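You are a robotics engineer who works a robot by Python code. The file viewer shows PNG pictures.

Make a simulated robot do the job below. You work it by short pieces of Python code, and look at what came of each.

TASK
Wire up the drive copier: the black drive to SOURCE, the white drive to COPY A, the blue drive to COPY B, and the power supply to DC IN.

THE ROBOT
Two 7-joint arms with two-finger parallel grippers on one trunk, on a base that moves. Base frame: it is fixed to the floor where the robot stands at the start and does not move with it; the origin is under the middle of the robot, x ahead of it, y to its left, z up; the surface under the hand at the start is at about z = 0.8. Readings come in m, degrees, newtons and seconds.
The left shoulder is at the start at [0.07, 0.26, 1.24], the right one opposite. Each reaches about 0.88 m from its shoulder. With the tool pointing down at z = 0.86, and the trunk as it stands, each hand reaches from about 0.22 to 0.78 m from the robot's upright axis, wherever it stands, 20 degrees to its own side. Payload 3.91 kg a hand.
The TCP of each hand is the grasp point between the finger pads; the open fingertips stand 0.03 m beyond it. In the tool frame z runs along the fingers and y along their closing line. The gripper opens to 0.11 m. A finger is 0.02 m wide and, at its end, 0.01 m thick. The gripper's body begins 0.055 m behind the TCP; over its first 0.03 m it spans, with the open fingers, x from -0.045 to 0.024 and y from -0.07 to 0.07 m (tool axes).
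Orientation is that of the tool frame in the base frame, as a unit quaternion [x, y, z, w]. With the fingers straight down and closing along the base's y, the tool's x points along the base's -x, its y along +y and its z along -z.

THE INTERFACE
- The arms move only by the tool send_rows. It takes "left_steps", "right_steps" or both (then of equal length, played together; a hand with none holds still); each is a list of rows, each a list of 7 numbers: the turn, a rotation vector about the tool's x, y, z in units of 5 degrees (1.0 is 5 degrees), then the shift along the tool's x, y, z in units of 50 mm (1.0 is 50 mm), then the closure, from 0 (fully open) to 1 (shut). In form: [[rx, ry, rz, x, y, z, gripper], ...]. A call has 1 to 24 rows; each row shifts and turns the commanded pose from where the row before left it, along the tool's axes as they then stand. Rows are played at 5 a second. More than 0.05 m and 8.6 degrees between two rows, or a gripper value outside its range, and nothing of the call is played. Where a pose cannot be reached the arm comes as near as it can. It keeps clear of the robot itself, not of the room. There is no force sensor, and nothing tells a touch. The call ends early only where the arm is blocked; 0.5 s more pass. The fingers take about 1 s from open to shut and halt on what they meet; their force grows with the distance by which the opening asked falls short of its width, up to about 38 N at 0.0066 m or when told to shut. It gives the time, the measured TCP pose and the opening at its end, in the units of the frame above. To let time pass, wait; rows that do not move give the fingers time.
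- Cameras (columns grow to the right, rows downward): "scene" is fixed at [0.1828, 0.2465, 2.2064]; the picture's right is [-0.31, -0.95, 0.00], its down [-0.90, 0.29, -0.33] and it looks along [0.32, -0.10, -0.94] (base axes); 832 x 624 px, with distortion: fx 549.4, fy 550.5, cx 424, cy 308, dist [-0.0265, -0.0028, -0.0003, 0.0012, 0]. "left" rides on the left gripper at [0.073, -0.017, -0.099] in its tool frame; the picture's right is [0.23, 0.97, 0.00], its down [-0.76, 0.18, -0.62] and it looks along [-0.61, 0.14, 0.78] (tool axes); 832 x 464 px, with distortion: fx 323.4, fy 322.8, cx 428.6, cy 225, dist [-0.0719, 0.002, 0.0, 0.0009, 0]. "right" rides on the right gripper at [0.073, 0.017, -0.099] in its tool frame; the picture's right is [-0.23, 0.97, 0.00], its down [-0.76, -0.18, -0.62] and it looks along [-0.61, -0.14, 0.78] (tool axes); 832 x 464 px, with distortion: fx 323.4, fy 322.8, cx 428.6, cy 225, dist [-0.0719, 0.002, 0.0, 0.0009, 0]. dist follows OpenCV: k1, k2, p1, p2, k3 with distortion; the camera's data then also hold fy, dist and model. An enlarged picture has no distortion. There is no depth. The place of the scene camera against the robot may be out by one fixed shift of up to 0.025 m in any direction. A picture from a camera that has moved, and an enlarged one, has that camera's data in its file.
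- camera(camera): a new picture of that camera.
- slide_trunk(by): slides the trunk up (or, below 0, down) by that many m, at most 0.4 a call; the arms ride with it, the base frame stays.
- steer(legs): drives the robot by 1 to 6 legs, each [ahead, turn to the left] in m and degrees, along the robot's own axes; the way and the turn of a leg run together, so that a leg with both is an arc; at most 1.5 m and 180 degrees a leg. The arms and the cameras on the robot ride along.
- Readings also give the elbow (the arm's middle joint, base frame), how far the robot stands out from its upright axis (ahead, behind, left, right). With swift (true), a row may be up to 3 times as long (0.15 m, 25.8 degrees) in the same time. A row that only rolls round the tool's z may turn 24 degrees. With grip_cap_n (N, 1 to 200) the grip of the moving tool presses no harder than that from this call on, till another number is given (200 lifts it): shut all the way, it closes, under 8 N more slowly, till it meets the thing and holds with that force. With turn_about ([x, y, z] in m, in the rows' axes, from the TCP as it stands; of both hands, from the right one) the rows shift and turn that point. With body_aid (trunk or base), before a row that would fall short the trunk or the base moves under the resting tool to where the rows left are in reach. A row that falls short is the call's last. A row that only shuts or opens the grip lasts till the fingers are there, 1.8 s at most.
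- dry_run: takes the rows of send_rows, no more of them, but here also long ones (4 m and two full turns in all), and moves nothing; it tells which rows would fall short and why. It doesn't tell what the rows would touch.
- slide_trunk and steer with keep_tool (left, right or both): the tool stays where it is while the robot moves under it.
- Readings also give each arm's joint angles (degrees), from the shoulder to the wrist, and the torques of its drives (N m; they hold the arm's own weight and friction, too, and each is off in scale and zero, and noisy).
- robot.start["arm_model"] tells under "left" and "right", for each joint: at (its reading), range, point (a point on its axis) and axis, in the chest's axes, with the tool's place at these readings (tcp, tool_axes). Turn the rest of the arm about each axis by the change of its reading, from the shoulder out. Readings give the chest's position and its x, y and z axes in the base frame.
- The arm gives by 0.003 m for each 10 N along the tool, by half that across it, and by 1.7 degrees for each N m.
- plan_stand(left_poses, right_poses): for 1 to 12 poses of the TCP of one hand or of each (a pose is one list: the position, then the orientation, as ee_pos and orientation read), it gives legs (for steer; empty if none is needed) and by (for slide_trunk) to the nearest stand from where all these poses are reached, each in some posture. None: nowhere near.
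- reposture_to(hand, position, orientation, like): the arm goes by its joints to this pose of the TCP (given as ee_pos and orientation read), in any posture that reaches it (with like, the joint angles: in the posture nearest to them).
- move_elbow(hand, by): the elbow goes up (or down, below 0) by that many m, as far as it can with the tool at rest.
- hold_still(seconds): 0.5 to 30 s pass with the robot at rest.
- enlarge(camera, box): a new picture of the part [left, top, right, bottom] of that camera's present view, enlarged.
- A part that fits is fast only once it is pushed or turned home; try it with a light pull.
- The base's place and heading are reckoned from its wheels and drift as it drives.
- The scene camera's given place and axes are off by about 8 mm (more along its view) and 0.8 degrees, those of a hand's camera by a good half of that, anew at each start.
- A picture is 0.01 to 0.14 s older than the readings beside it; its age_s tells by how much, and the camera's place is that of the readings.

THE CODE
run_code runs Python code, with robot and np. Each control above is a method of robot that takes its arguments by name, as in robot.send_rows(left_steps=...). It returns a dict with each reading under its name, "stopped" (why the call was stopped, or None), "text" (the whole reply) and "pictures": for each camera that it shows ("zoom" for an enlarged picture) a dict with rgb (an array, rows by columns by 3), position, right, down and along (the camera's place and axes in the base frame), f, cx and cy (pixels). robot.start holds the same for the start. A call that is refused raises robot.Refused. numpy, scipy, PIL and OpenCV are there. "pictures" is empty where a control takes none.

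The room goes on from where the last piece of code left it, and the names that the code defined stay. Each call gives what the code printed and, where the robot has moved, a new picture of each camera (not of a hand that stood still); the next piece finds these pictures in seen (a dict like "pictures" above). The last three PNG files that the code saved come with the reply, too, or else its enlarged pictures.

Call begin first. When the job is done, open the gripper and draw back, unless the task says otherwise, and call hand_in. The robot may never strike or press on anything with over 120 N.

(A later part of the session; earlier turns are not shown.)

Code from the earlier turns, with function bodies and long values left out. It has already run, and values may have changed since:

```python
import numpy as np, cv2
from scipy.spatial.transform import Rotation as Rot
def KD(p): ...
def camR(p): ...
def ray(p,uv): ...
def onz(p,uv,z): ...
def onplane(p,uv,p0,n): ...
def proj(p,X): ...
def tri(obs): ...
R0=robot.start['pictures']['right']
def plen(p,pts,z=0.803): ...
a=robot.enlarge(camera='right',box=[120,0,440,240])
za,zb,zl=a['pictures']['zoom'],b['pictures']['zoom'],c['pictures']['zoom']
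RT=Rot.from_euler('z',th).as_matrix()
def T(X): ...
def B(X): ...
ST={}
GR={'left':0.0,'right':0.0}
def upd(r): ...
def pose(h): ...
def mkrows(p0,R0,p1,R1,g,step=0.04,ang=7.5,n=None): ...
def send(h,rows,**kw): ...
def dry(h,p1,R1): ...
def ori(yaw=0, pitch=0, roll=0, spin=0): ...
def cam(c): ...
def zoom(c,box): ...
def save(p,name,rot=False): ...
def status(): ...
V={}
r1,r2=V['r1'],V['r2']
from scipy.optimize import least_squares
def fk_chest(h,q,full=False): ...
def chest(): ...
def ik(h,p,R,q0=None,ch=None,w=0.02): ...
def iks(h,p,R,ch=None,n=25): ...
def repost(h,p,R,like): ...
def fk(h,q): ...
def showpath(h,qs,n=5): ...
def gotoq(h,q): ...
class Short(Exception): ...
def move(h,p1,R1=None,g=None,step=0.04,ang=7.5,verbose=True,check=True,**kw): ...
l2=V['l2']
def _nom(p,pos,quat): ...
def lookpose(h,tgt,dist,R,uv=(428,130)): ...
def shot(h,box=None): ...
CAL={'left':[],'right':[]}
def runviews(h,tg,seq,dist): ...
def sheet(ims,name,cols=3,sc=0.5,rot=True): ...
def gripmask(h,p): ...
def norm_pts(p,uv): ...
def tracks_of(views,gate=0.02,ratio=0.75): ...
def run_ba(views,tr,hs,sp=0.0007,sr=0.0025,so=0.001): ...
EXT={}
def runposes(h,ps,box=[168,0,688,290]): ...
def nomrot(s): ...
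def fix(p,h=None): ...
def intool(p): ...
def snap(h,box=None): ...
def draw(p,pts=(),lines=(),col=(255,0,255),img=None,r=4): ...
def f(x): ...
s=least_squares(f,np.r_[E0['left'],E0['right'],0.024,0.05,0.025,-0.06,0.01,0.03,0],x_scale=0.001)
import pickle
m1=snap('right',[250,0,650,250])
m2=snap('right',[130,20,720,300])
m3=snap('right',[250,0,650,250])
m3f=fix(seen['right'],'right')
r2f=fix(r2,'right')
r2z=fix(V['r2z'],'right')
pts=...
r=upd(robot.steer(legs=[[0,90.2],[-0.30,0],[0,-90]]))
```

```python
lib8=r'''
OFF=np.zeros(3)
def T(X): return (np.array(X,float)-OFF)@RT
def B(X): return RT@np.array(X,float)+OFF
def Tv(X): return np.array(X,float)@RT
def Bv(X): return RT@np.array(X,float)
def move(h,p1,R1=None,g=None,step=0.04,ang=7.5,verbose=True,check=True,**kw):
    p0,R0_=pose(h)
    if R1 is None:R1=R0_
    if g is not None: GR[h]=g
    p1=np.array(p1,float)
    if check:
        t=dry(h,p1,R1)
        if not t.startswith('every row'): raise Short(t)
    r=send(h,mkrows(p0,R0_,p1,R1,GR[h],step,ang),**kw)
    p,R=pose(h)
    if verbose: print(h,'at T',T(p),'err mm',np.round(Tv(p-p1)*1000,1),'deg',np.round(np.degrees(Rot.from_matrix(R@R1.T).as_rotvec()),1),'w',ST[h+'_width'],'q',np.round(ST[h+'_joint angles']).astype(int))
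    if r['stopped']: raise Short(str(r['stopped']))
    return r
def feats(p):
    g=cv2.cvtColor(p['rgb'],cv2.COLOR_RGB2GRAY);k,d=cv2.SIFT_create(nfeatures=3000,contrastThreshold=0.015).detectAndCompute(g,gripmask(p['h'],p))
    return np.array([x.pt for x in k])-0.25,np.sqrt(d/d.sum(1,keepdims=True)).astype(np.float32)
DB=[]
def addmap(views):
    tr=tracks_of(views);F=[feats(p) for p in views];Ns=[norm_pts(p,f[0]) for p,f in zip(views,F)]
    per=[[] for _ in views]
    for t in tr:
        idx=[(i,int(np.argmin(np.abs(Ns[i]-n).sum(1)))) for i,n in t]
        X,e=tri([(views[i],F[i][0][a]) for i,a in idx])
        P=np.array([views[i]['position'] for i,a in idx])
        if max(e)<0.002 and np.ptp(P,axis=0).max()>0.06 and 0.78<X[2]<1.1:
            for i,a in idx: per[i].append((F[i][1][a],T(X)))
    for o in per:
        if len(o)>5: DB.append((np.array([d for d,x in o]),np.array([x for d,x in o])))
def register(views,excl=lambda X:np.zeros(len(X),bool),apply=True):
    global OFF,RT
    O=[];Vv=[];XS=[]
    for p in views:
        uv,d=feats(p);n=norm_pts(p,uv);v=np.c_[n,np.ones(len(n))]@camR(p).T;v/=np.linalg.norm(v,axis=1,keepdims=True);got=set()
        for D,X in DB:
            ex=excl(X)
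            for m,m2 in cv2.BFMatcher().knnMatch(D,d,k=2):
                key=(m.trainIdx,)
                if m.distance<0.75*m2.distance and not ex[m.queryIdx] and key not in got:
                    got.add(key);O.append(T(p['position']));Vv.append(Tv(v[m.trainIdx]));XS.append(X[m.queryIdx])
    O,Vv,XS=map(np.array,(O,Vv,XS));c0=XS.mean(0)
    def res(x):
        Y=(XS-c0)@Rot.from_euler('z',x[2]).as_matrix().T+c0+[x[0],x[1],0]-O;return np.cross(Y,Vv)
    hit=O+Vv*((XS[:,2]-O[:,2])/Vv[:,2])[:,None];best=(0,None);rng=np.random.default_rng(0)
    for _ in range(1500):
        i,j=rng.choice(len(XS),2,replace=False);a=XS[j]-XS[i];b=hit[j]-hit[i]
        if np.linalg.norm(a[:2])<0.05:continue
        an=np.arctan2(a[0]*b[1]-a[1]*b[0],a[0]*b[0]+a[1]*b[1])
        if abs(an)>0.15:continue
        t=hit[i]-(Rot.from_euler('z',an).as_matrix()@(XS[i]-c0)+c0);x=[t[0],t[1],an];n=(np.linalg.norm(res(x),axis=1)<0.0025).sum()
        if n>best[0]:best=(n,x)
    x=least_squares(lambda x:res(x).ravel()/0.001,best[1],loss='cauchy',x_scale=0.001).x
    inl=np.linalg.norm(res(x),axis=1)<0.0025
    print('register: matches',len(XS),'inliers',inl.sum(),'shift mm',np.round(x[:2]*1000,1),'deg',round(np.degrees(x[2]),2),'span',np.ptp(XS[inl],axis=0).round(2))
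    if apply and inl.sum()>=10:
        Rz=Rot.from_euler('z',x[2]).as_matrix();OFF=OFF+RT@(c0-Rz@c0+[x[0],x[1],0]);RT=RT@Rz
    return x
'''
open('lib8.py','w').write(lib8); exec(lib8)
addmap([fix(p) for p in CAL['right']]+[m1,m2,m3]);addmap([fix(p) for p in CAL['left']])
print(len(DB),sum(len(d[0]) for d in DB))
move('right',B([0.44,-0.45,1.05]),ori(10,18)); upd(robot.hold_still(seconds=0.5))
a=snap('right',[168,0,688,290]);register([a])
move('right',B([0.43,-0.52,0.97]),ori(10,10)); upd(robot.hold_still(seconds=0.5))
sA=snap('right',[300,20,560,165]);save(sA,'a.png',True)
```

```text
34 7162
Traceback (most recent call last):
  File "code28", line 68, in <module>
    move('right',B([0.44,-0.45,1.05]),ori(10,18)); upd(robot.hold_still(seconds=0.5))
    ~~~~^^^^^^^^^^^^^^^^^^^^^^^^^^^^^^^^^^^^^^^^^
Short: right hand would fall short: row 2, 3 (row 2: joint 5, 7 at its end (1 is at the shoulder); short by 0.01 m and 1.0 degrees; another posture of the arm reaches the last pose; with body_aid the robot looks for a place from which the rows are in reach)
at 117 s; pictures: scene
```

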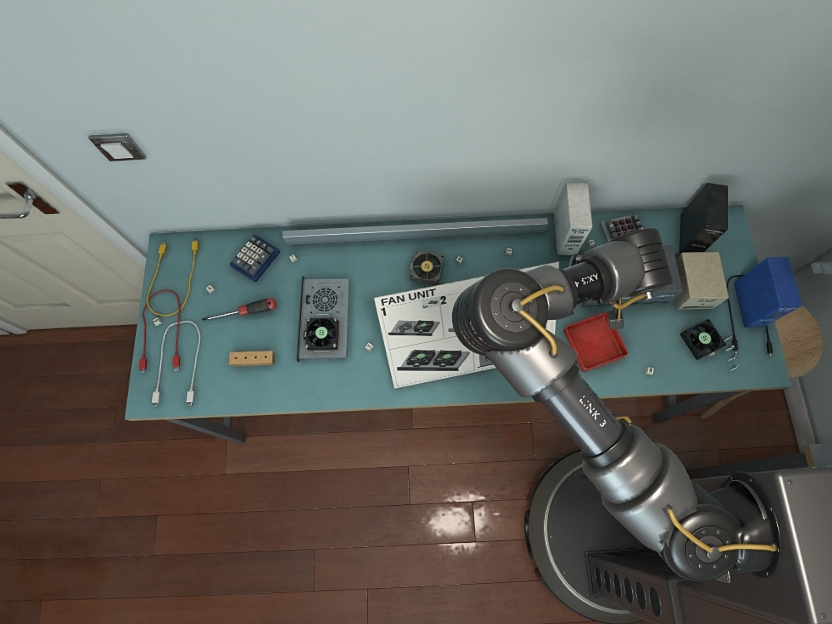

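```python
move('right',B([0.50,-0.50,1.06]),ori(25,25))
r=upd(robot.move_elbow(hand='right',by=-0.2)); print(r['stopped'],r['text'][:200]); status()
```

```text
right at T [ 0.4996 -0.4996  1.058 ] err mm [-0.4  0.4 -2. ] deg [-0.   0.2 -0.2] w 0.1099 q [  86   40 -109  123  -57  -34  140]
None time_s: 119.8
left_ee_pos: [0.4951, -0.1894, 1.2291]
left_orientation: [0.287, 0.933, -0.064, 0.208]
left_width: 0.11
left_joint angles: [114.9, 43.0, -112.4, 125.1, -63.2, -10.1, 150.3]
left_joint to
left [ 0.5275 -0.052   1.2291] 0.11 [114.9, 43.0, -112.4, 125.1, -63.2, -10.1, 150.3] elbow [0.349  0.2001 1.5243]
right [ 0.5002 -0.4996  1.058 ] 0.1099 [59.9, 40.3, -70.0, 121.1, -83.5, -38.5, 135.9] elbow [ 0.3633 -0.7796  1.264 ]
[-0.0655, -0.2927, -14.2] [-0.0664, -0.2944, 1.4112] [-0.921, 0.019] [0.561, 0.284, 0.573, 0.558]
at 120 s; pictures: scene, right
```

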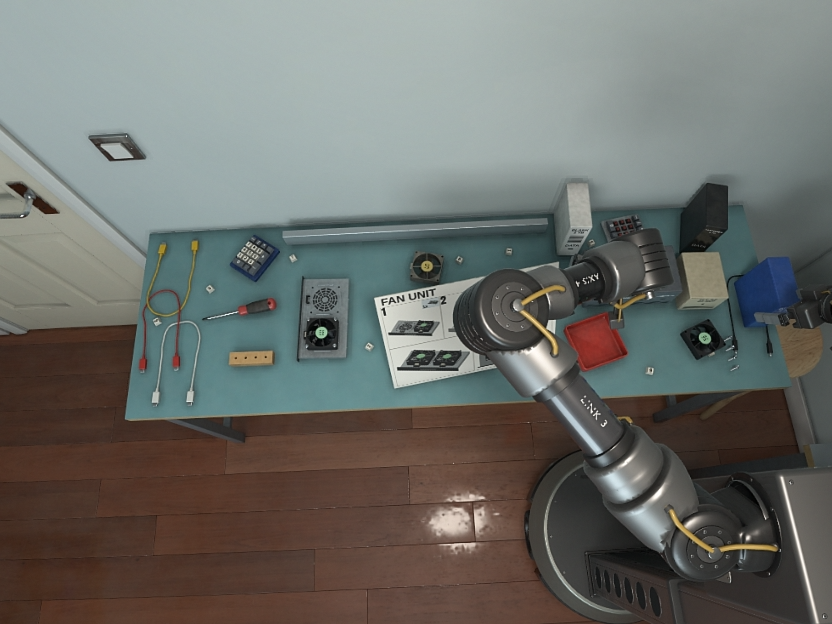

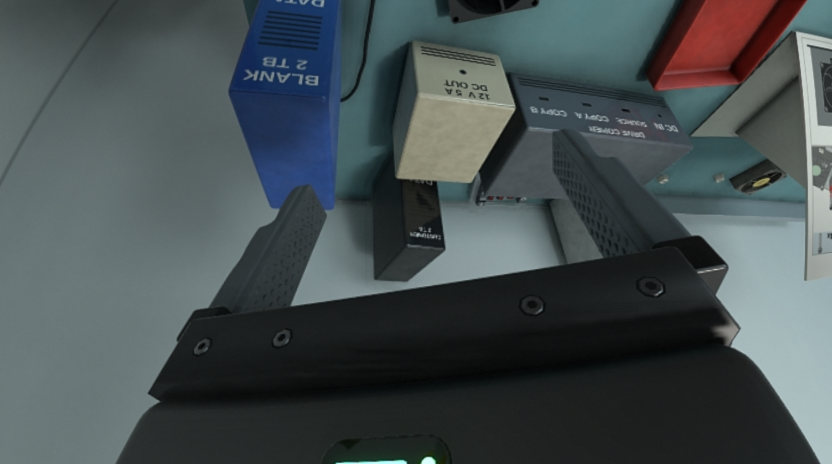

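```python
move('right',B([0.52,-0.42,1.04]),ori(20,45))
move('right',B([0.52,-0.40,0.96]),ori(10,45))
r=upd(robot.move_elbow(hand='right',by=-0.15)); print(r['stopped']); status()
```

```text
right at T [ 0.5204 -0.4208  1.0416] err mm [ 0.4 -0.8  1.6] deg [-0.2 -0.2  0.4] w 0.1099 q [ 50  36 -76 121 -48 -66 113]
right at T [ 0.5194 -0.4018  0.9612] err mm [-0.6 -1.8  1.2] deg [ 0.2  0.  -0.2] w 0.1099 q [ 50  30 -97 109  -4 -72  94]
None
left [ 0.5288 -0.05    1.2278] 0.11 [115.0, 43.0, -112.3, 125.1, -63.3, -9.9, 150.3] elbow [0.3507 0.2026 1.5253]
right [ 0.5191 -0.4018  0.9609] 0.1099 [8.7, 13.2, -47.3, 107.7, 33.1, -65.3, 8.1] elbow [ 0.1682 -0.6225  1.0442]
[-0.0655, -0.2927, -14.2] [-0.0662, -0.2945, 1.4103] [-0.921, 0.019] [0.561, 0.284, 0.573, 0.396]
at 124 s; pictures: scene, right
```

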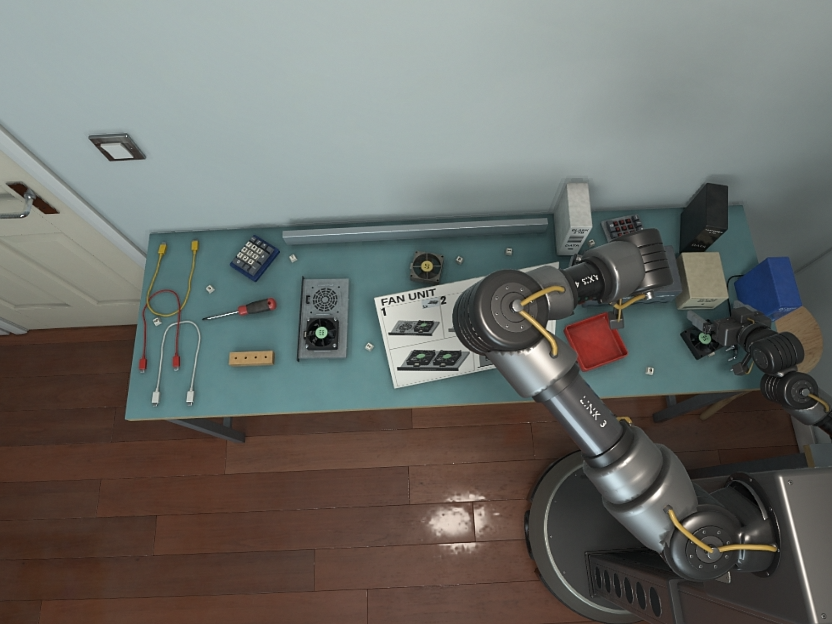

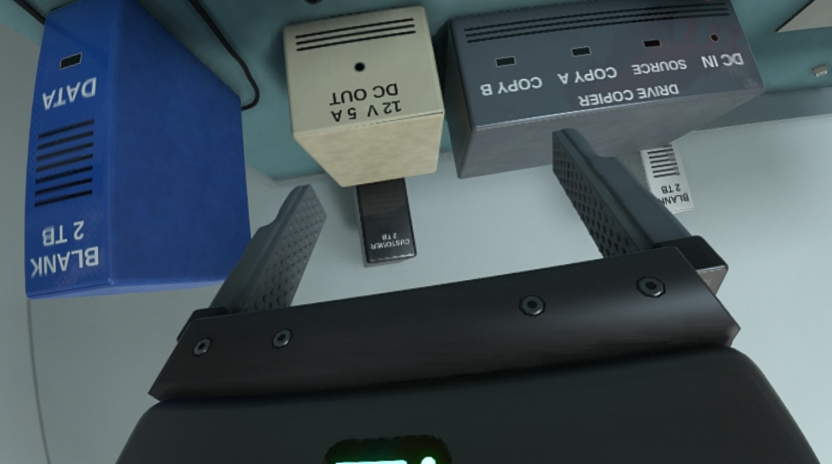

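```python
a=snap('right',[250,0,770,290]);register([a])
pz=snap('right',[470,20,610,98]);save(pz,'a.png',True)
pz2=snap('right',[290,28,430,106]);save(pz2,'b.png',True)
move('right',B([0.45,-0.44,0.93]),ori(0,20)); upd(robot.hold_still(seconds=0.5))
a=snap('right',[168,0,688,290]);register([a],apply=False)
sA=snap('right',[100,0,400,167]);save(sA,'c.png',True)
```

```text
register: matches 86 inliers 52 shift mm [10.1  7.5] deg 0.48 span [0.2  0.32 0.12]
right at T [ 0.4497 -0.4386  0.9286] err mm [-0.3  1.4 -1.4] deg [-0.1 -0.2 -0. ] w 0.1099 q [ 11  14 -49 108  42 -93   9]
register: matches 89 inliers 44 shift mm [-1.9 -1.8] deg -0.05 span [0.16 0.35 0.09]
at 126 s; pictures: scene, right, a.png, b.png, c.png
```

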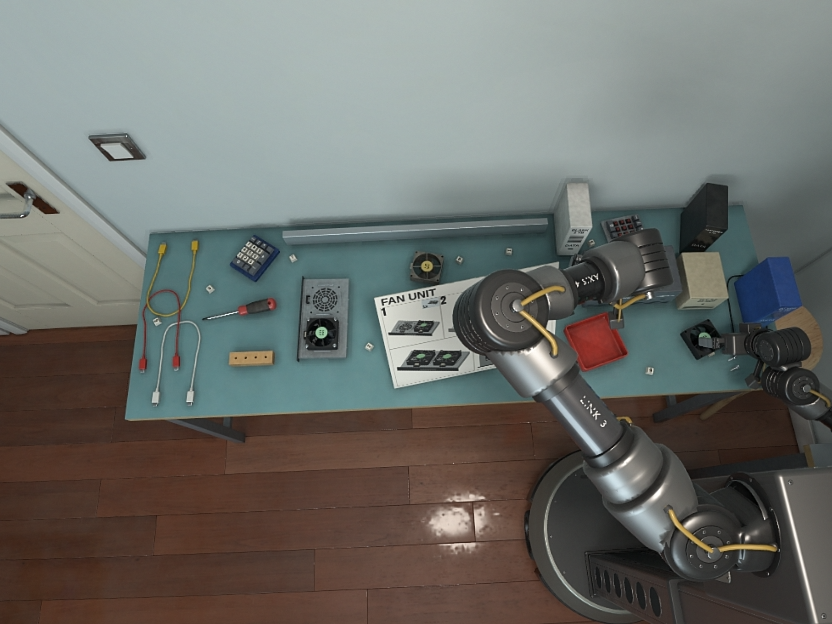

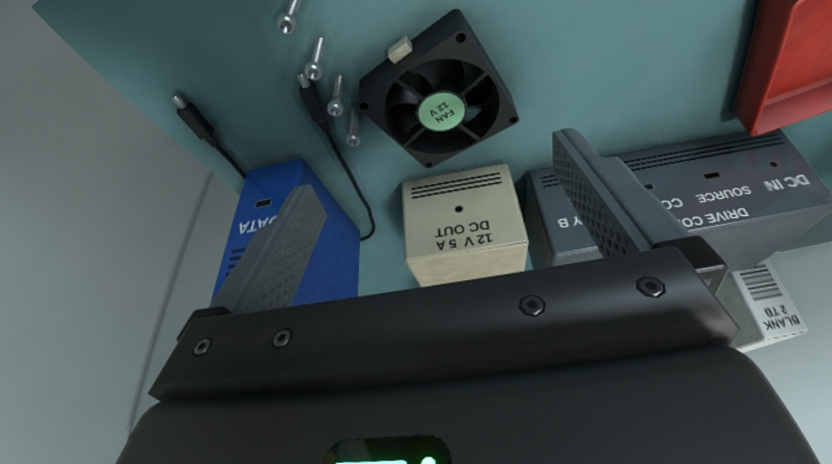

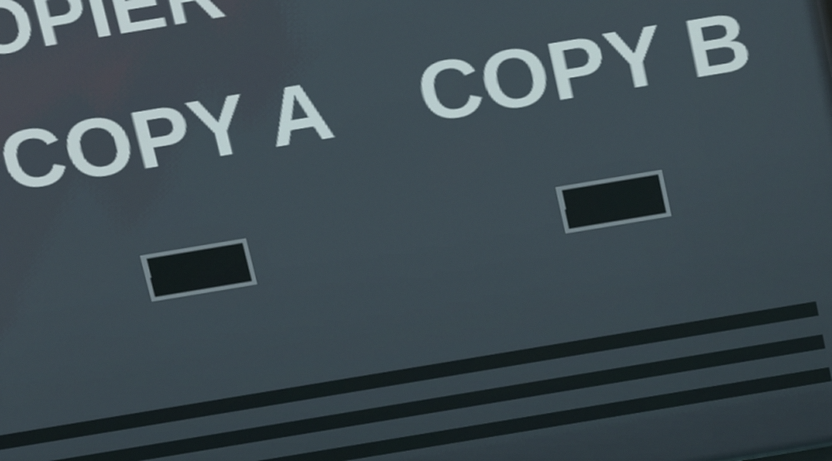

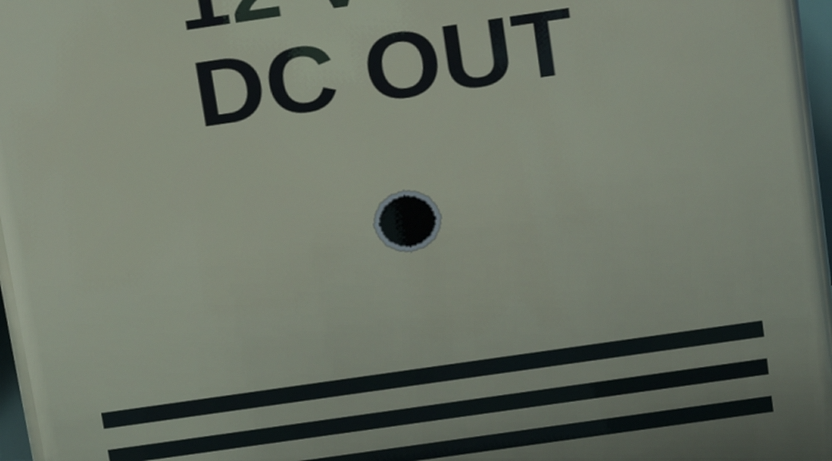

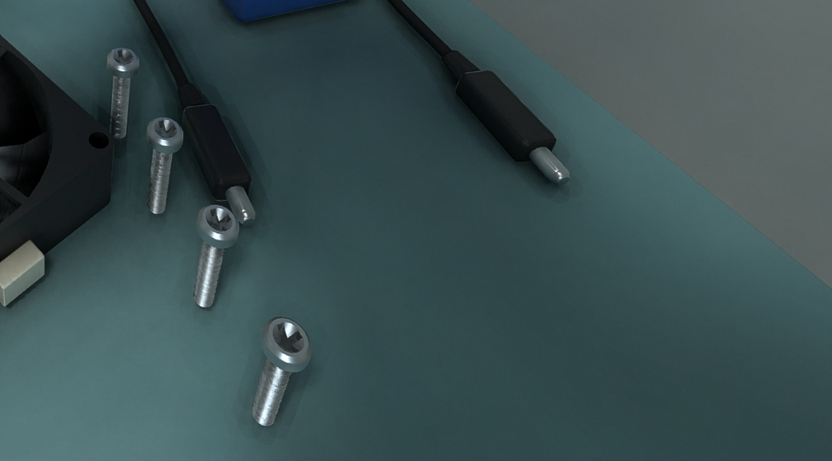

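```python
move('right',B([0.52,-0.42,1.03]),ori(0,35))
move('right',B([0.69,-0.43,1.08]),ori(-5,25)); upd(robot.hold_still(seconds=0.5))
b1=snap('right',[250,30,650,253]);save(b1,'a.png')
move('right',B([0.74,-0.52,1.07]),ori(-5,20)); upd(robot.hold_still(seconds=0.5))
b2=snap('right',[280,0,730,250]);save(b2,'b.png');status()
```

```text
right at T [ 0.5183 -0.4184  1.0311] err mm [-1.7  1.6  1.1] deg [-0.  -0.2 -0.1] w 0.1099 q [ 29  20 -62 114  39 -95  26]
right at T [ 0.6921 -0.4295  1.0774] err mm [ 2.1  0.5 -2.6] deg [ 0.2  0.3 -0.1] w 0.1099 q [ 42  -4 -26  75  32 -94   0]
right at T [ 0.7407 -0.5235  1.0744] err mm [ 0.7 -3.5  4.4] deg [-0.1 -0.1  0.2] w 0.1099 q [ 48  -3  -8  61  23 -89  -9]
left [ 0.5203 -0.0591  1.2297] 0.11 [115.0, 43.0, -112.3, 125.1, -63.3, -9.9, 150.3] elbow [0.3441 0.1971 1.5253]
right [ 0.7408 -0.5236  1.0744] 0.1099 [48.2, -3.0, -8.5, 60.6, 23.0, -89.1, -9.1] elbow [ 0.377  -0.536   1.1813]
[-0.0655, -0.2927, -14.2] [-0.0662, -0.2944, 1.4103] [-0.921, 0.019] [0.76, 0.284, 0.573, 0.323]
at 132 s; pictures: scene, right, a.png, b.png
```

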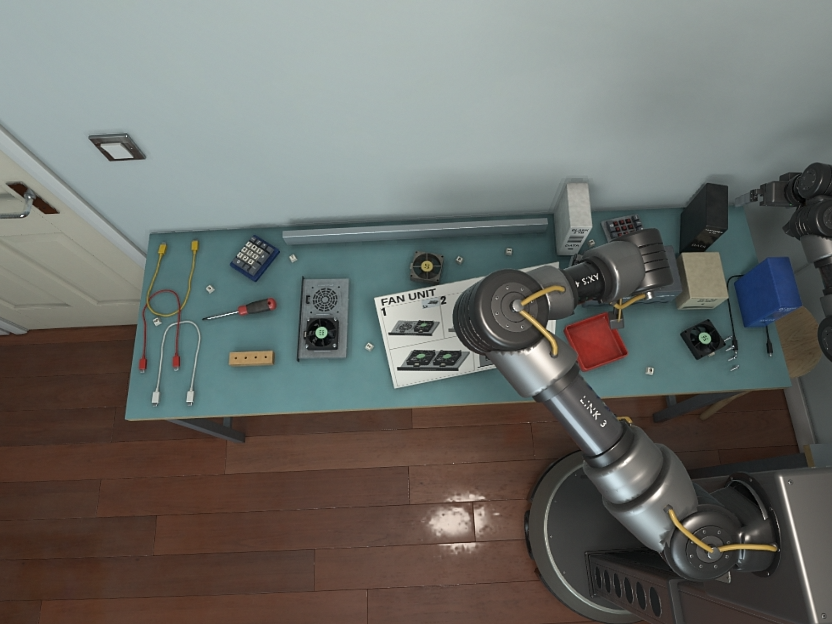

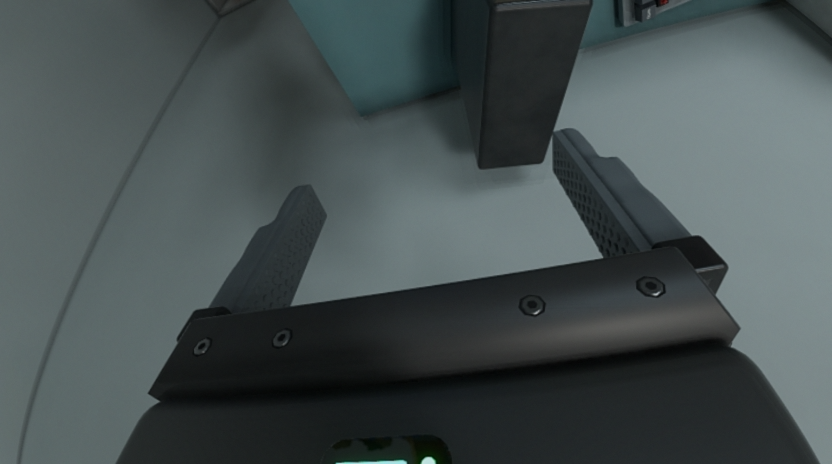

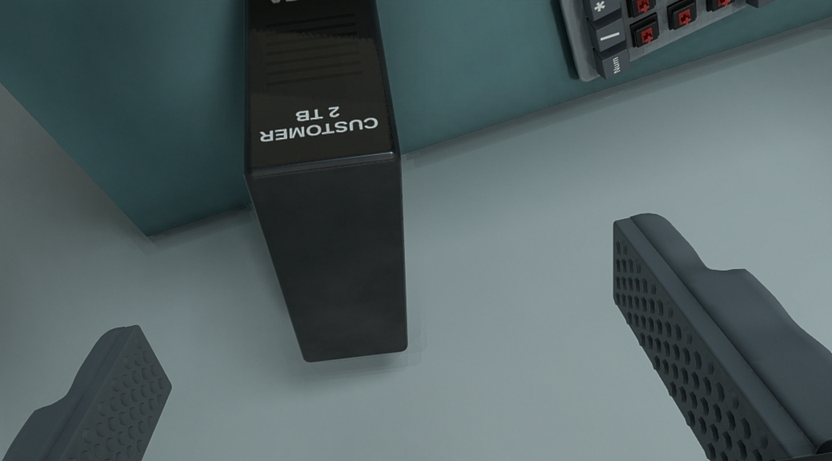

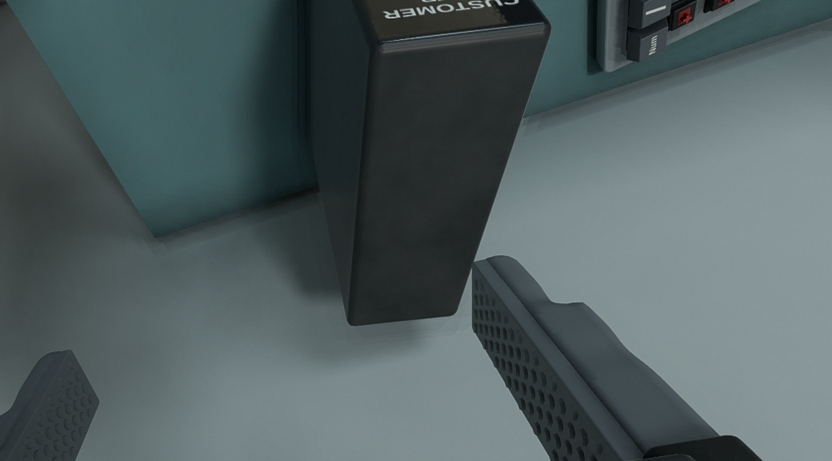

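```python
cs={}
for k,o in {'FR':[(b1,(245,175)),(b2,(372,47))],'FL':[(b1,(402,157)),(b2,(552,28))],'BL':[(b1,(408,350)),(b2,(457,315))],'BR':[(b1,(304,362)),(b2,(347,326))]}.items():
    X,e=tri(o);cs[k]=T(X);print(k,T(X),np.round(np.array(e)*1000,1))
def boxpose(cs):
    c_=np.mean(list(cs.values()),0);d=(cs['BL']+cs['BR']-cs['FL']-cs['FR'])/2;w=(cs['FL']+cs['BL']-cs['FR']-cs['BR'])/2
    return c_,np.degrees(np.arctan2(d[1],d[0])),np.linalg.norm(d),np.linalg.norm(w)
print(boxpose(cs)); BLACK0=boxpose(cs)
print('table corner',T(tri([(b1,(147,236)),(b2,(157,237))])[0]))
for p_ in(15,20,25):
    R_=ori(BLACK0[1],p_);P=B(BLACK0[0]+[0,0,-0.022])-Bv([0.005,0,0]);print(p_,dry('right',P,R_))
```

```text
FR [ 0.7287 -0.4755  0.9632] [0.5 0.5]
FL [ 0.7425 -0.4218  0.9629] [0.6 0.6]
BL [ 0.8662 -0.4517  0.9638] [0.1 0.1]
BR [ 0.854  -0.5064  0.9628] [0.3 0.3]
(array([ 0.7979, -0.4638,  0.9632]), np.float64(-13.715500983240068), np.float64(0.12819536393228673), np.float64(0.05569724565687143))
table corner [ 0.8844 -0.6374  0.8012]
15 right hand would fall short: row 2 (row 2: the arm is stretched; short by 0.059 m and 4.0 degrees; the last pose is in reach with the trunk moved by -0.15 m; with body_aid the robot looks for a place from which the rows are in reach)
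20 right hand would fall short: row 2 (row 2: the arm is stretched; short by 0.048 m and 2.0 degrees; the last pose is in reach with the trunk moved by -0.1 m; with body_aid the robot looks for a place from which the rows are in reach)
25 right hand would fall short: row 2 (row 2: the arm is stretched; short by 0.036 m and 2.0 degrees; the last pose is in reach with the trunk moved by -0.1 m; with body_aid the robot looks for a place from which the rows are in reach)
at 132 s; pictures: scene
```

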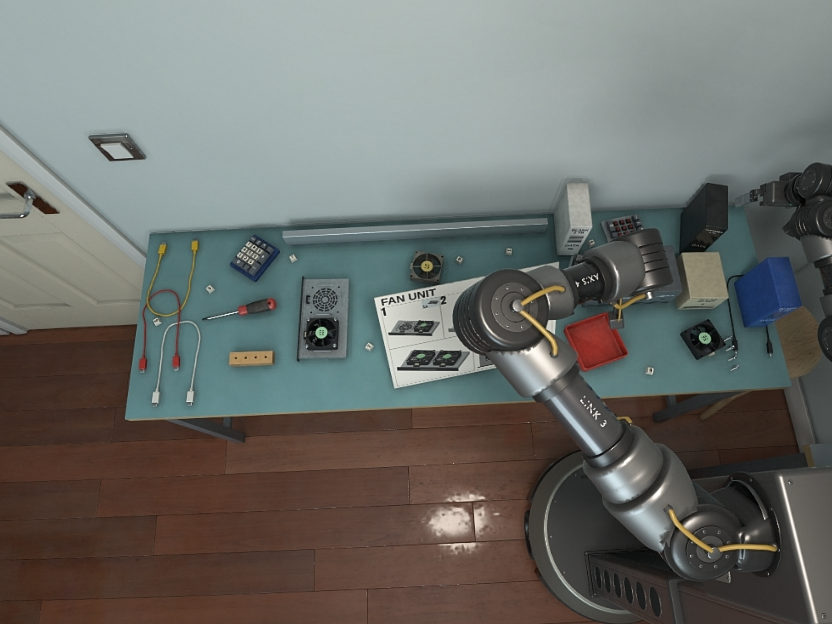

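```python
move('right',B([0.72,-0.47,1.07]),ori(-10,30))
move('left',B([0.53,-0.17,1.15]),ori(-25,40))
move('left',B([0.54,-0.20,0.98]),ori(-10,45))
r=upd(robot.move_elbow(hand='left',by=-0.25)); print(r['stopped']); status()
```

```text
right at T [ 0.7187 -0.4679  1.0679] err mm [-1.3  2.1 -2.1] deg [-0.2  0.   0. ] w 0.1099 q [ 42  -4 -23  71  36 -84  -3]
left at T [ 0.5279 -0.1704  1.1484] err mm [-2.1 -0.4 -1.6] deg [ 0.2  0.2 -0.1] w 0.11 q [  98   30 -113  125  -51  -41  149]
left at T [ 0.5425 -0.2     0.9819] err mm [2.5 0.  1.9] deg [-0.3 -0.1 -0.3] w 0.11 q [  75   20 -120  105  -29  -63  141]
None
left [ 0.5434 -0.1995  0.9814] 0.11 [15.4, 14.6, -46.5, 105.2, 17.7, -68.3, 22.4] elbow [0.191  0.0324 1.0552]
right [ 0.7195 -0.4692  1.0682] 0.1099 [41.7, -3.7, -22.7, 70.5, 36.3, -84.1, -4.1] elbow [ 0.3474 -0.5239  1.1499]
[-0.0655, -0.2927, -14.2] [-0.0655, -0.294, 1.4106] [-0.921, 0.019] [0.749, 0.284, 0.407, 0.323]
at 138 s; pictures: scene, right, left
```

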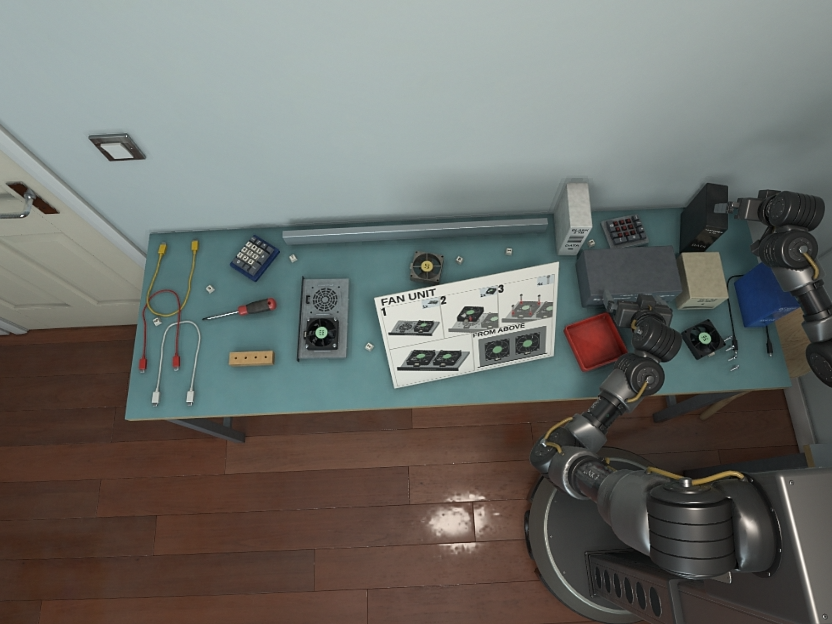

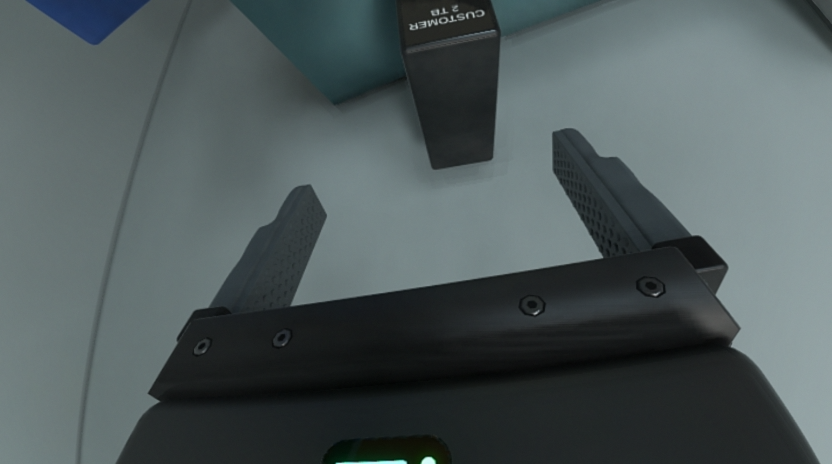

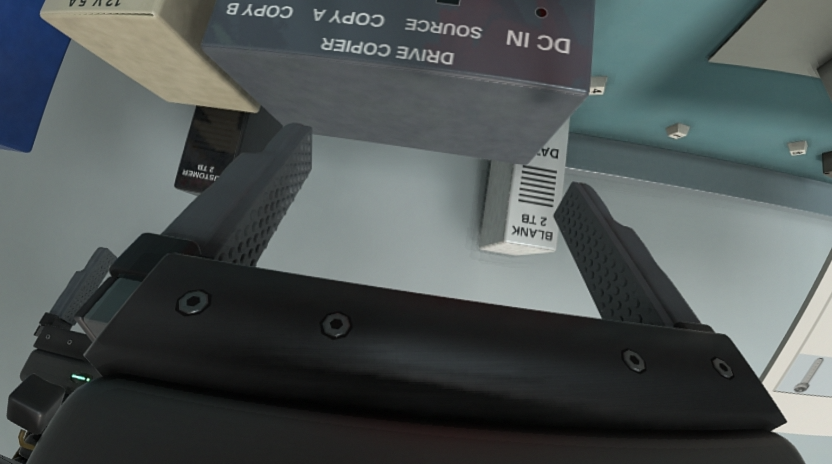

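```python
r=upd(robot.steer(legs=[[0.07,0]],keep_tool='both')); print(r['stopped'])
r=upd(robot.slide_trunk(by=-0.05,keep_tool='both')); print(r['stopped']); status()
move('left',B([0.50,-0.22,0.98]),ori(-20,30)); upd(robot.hold_still(seconds=0.5))
a=snap('left',[100,0,700,334]);register([a]);save(a,'a.png',True)
print(T(ST['chest position']))
for p_ in(15,20,25):
    R_=ori(BLACK0[1],p_);P=B(BLACK0[0]+[0,0,-0.022])-Bv([0.005,0,0]);print(p_,dry('right',P,R_),dry('right',P+Bv([0.022,0.03,0]),ori(-3,p_)))
```

```text
None
None
left [ 0.5429 -0.2016  0.9816] 0.11 [54.1, 22.3, -115.9, 120.5, 83.3, -85.9, 22.8] elbow [0.4256 0.0764 1.1398]
right [ 0.7214 -0.4686  1.0691] 0.1099 [40.8, 8.3, -39.9, 93.2, 43.9, -103.7, 3.9] elbow [ 0.4112 -0.5944  1.092 ]
[0.0043, -0.3111, -14.2] [0.0021, -0.3132, 1.3628] [-0.871, 0.069] [0.68, 0.284, 0.45, 0.368]
left at T [ 0.5005 -0.2185  0.9812] err mm [0.5 1.5 1.2] deg [-0.   0.1 -0. ] w 0.11 q [  39   21  -90  124   75 -101   -1]
register: matches 79 inliers 45 shift mm [-3.6 -2.4] deg 0.45 span [0.1  0.31 0.07]
[ 0.0778 -0.298   1.3611]
15 every row is in reach every row is in reach
20 every row is in reach every row is in reach
25 every row is in reach every row is in reach
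at 146 s; pictures: scene, left, a.png
```

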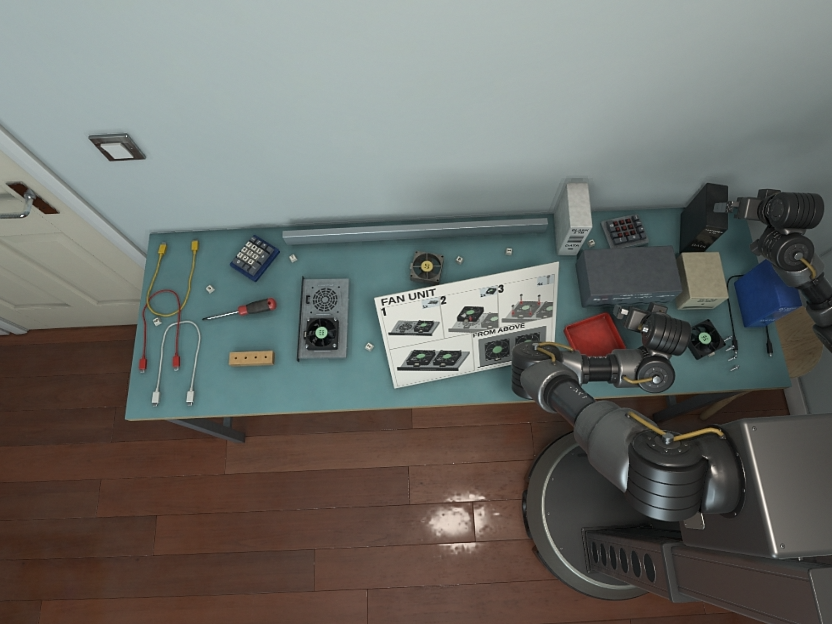

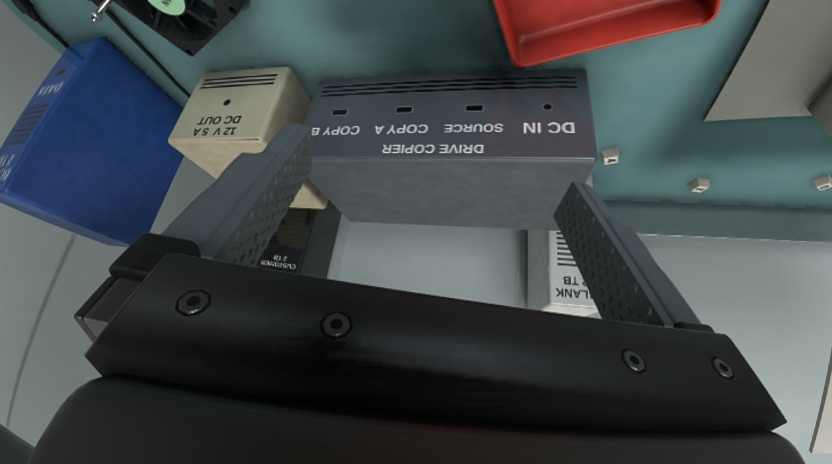

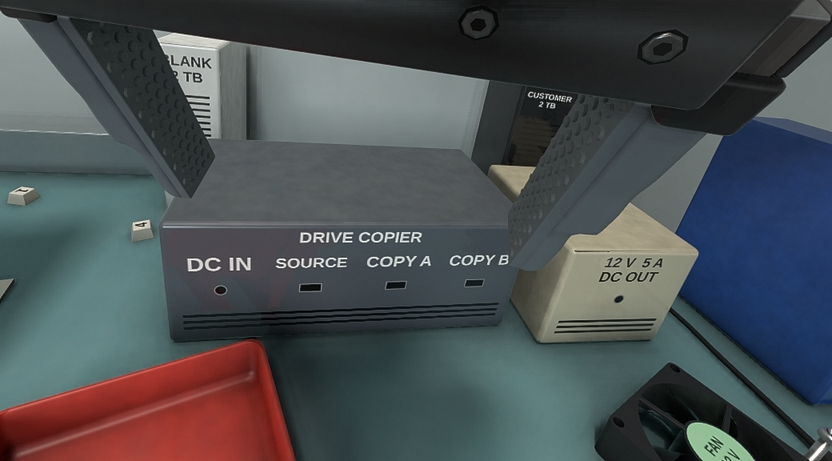

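```python
def settle(t=0.5): return upd(robot.hold_still(seconds=t))
def grip(h,g,cap=None,n=1):
    GR[h]=g;kw={} if cap is None else {'grip_cap_n':cap}
    r=upd(robot.send_rows(**{h+'_steps':[[0,0,0,0,0,0,g]]*n},**kw));print(h,'width',ST[h+'_width'],r['stopped']);return r
def boxlines(c,yaw,L,W,z0,z1):
    Rz=Rot.from_euler('z',yaw,degrees=True).as_matrix();Q=[np.r_[c[:2],0]+Rz@[a*L/2,b*W/2,0] for a,b in((-1,-1),(-1,1),(1,1),(1,-1),(-1,-1))]
    return [[B(q+[0,0,z]) for q in Q] for z in(z0,z1)]+[[B(q+[0,0,z0]),B(q+[0,0,z1])] for q in Q[:4]]
Rg=ori(BLACK0[1],20);Pg=B(BLACK0[0]+[-0.006,0.0015,-0.020])
move('right',Pg-Rg[:,2]*0.08,Rg);settle()
a=snap('right');save(draw(a,lines=boxlines(BLACK0[0],BLACK0[1],0.127,0.055,0.801,0.963)),'a.png')
```

```text
right at T [ 0.764  -0.4556  1.0163] err mm [-1.2  0.3 -2. ] deg [-0.1  0.2 -0. ] w 0.1099 q [ 44  -3 -27  69  40 -96  -1]
at 148 s; pictures: scene, right, a.png
```

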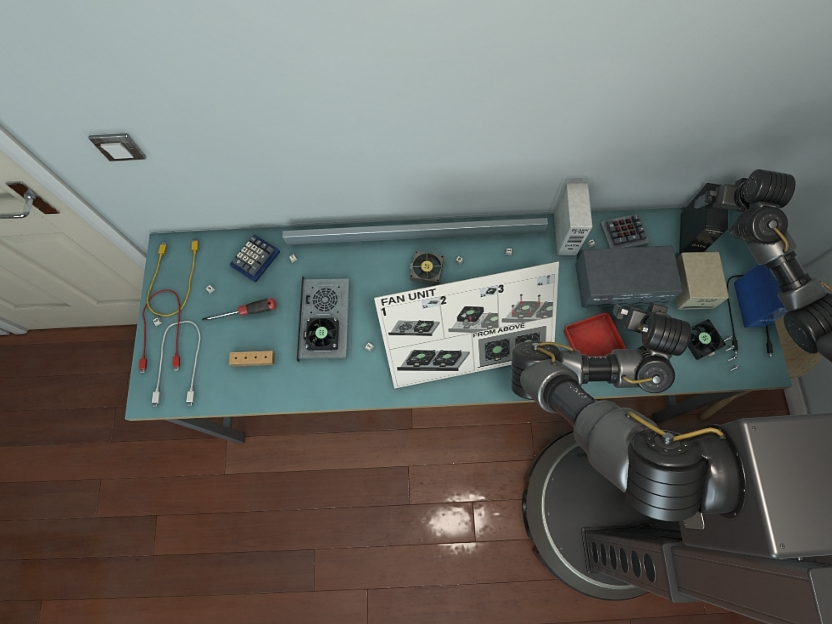

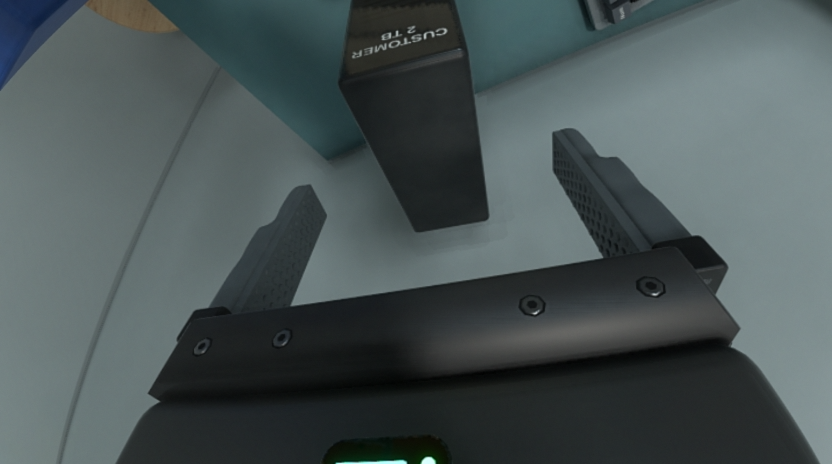

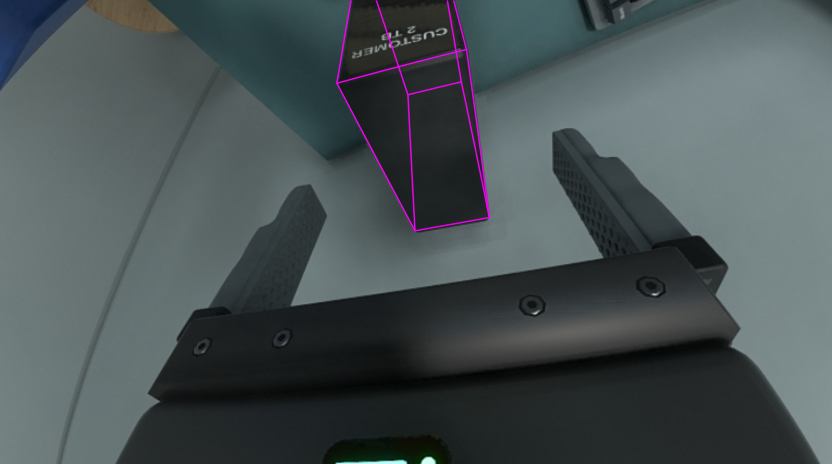

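```python
def rel(h,d,rot=None,step=0.02,n=None,verbose=True,about=None,**kw):
    # relative move; d in table axes (m), rot: rotation vector in table axes (deg)
    p0,R0_=pose(h);R1=R0_;p1=p0+Bv(d)
    if rot is not None:
        dR=Rot.from_rotvec(Bv(rot),degrees=True).as_matrix();R1=dR@R0_
        if about is not None: p1=p1+(about+dR@(p0-about)-p0)
    r=send(h,mkrows(p0,R0_,p1,R1,GR[h],step,4,n),**kw);p,R=pose(h)
    if verbose: print(h,'at T',T(p),'moved mm',np.round(Tv(p-p0)*1000,1),'w',ST[h+'_width'])
    if r['stopped']: raise Short(str(r['stopped']))
    return r
def jac(h):
    q=np.array(ST[h+'_joint angles'],float);P0,R0_,_=fk(h,q);J=np.zeros((6,7))
    for i in range(7):
        q2=q.copy();q2[i]+=0.01;P,R_,_=fk(h,q2);J[:3,i]=Tv(P-P0)/np.radians(0.01);J[3:,i]=Tv(Rot.from_matrix(R_@R0_.T).as_rotvec())/np.radians(0.01)
    return J
def tq(h): return np.array(ST[h+'_joint torques'],float)
def force(h,t0): 
    # force that the hand exerts, table axes
    return np.linalg.lstsq(jac(h)[:3].T,tq(h)-t0,rcond=None)[0]
move('right',Pg,Rg,step=0.02);settle();t0=tq('right');print(t0)
grip('right',0.35);grip('right',1.0);settle();print(tq('right'),force('right',t0))
rel('right',[0,0,0.010],step=0.004);settle();print(tq('right'),force('right',t0),T(pose('right')[0]))
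```

```text
right at T [ 0.7932 -0.4638  0.9444] err mm [ 1.3 -1.5  1.2] deg [-0.2 -0.1 -0. ] w 0.1099 q [ 45  -9 -14  51  32 -77  -2]
[23.66 -5.32 -0.1   7.09  0.07  0.19  0.05]
right width 0.072 None
right width 0.0557 None
[23.62 -4.59  0.04  7.79  0.06  0.49  0.1 ] [-0.0289 -0.942   0.4927]
right at T [ 0.7933 -0.463   0.9518] moved mm [0.9 0.6 8.5] w 0.0557
[30.93 -6.16 -0.31 11.1   0.06  0.89  0.05] [-0.2261  0.0447 11.4131] [ 0.7934 -0.464   0.9523]
at 155 s; pictures: scene, right
```

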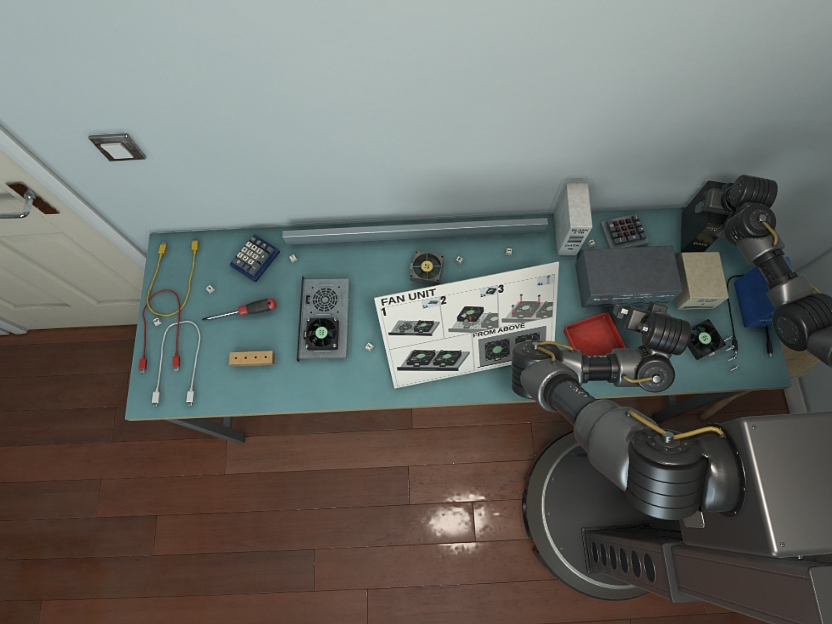

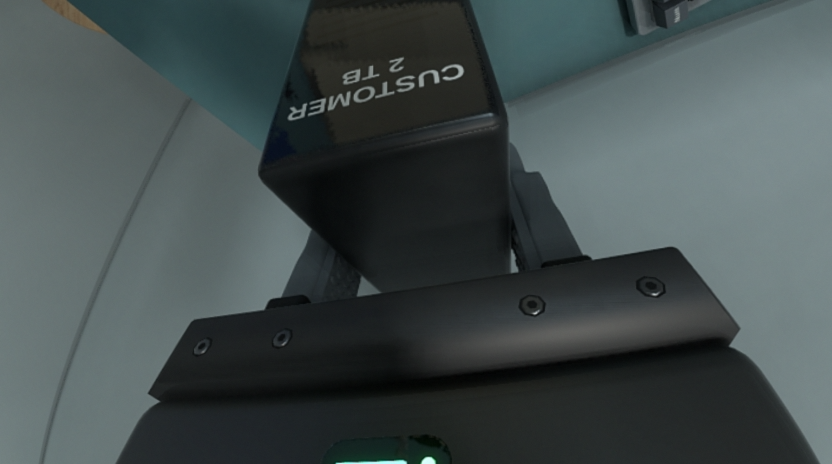

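```python
cb=B(BLACK0[0])
rel('right',[0.017,0.036,0],rot=[0,0,13.7],about=cb,n=8);settle();print(force('right',t0))
rel('right',[0,0,-0.006],n=3);settle();t1=tq('right');print(force('right',t0))
for i in range(4):
    rel('right',[0.002,0,0],n=1,verbose=False);settle();F=force('right',t1);print(T(pose('right')[0]),F)
    if F[0]>3:break
a=snap('right');save(draw(a,lines=boxlines(np.array([0.815+0.002*(i+1),-0.428]),0,0.127,0.055,0.803,0.965)),'a.png')
```

```text
right at T [ 0.8109 -0.4277  0.9563] moved mm [17.4 36.3  4. ] w 0.0557
[-0.7669  0.0209 12.5212]
right at T [ 0.8095 -0.4277  0.95  ] moved mm [-0.5  0.2 -4.7] w 0.0557
[-0.7834 -0.3587 12.7411]
[ 0.8128 -0.4282  0.9495] [ 0.8962  0.6648 -0.5114]
[ 0.8138 -0.4285  0.9479] [ 0.4695  0.4758 -0.6594]
[ 0.816  -0.4283  0.9495] [ 0.1805 -0.1905  0.1652]
[ 0.8179 -0.4283  0.9494] [ 0.8726  0.0092 -0.3638]
at 164 s; pictures: scene, right, a.png
```

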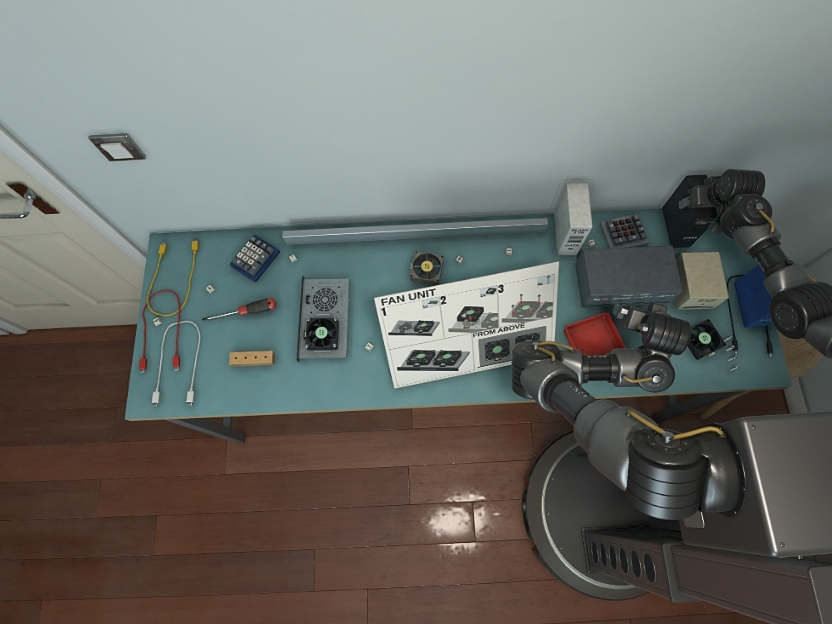

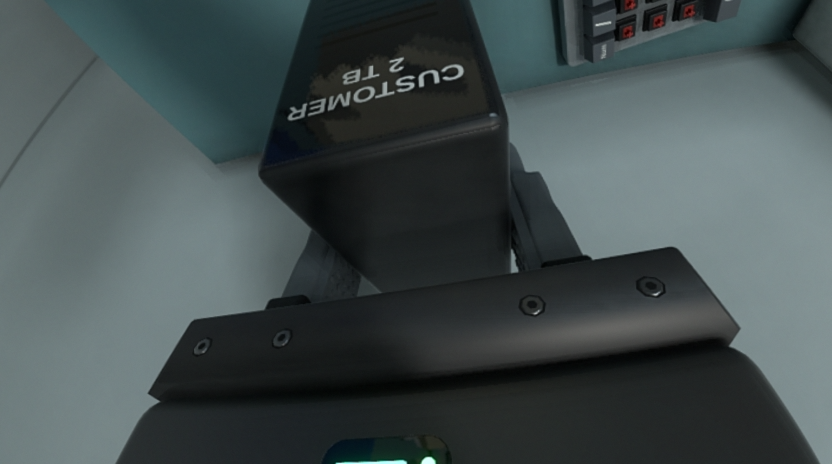

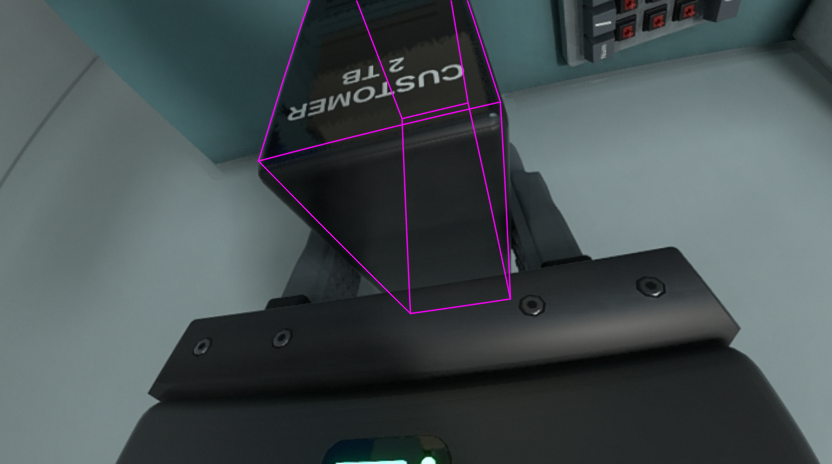

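```python
for i in range(5):
    rel('right',[0.002,0,0],n=1,verbose=False);settle();F=force('right',t1);print(T(pose('right')[0]),F)
    if F[0]>2.5:
        rel('right',[-0.0015,0,0],n=1,verbose=False);break
for i in range(8):
    rel('right',[0,0,-0.002],n=1,verbose=False);settle();F=force('right',t0);print(T(pose('right')[0]),F)
    if F[2]<3:break
```

```text
[ 0.8218 -0.4288  0.9488] [-0.297  -0.1426  0.4654]
[ 0.821  -0.4271  0.9473] [0.2265 0.3045 0.4113]
[ 0.823  -0.4277  0.9488] [2.3034 0.1058 0.8451]
[ 0.8231 -0.4277  0.9486] [ 6.8035 -0.1096  2.4015]
[ 0.8212 -0.428   0.9462] [ 3.2824 -0.3023 12.9522]
[ 0.8232 -0.4293  0.9443] [ 3.7256  0.1646 12.8491]
[ 0.823  -0.4282  0.9438] [ 3.1896 -0.51   11.552 ]
[ 0.823  -0.428   0.9439] [4.8862 0.6641 6.9832]
[ 0.8232 -0.4278  0.9439] [2.6058 1.258  3.8032]
[ 0.8231 -0.428   0.9439] [ 2.2445  0.9483 -0.632 ]
at 175 s; pictures: scene, right
```

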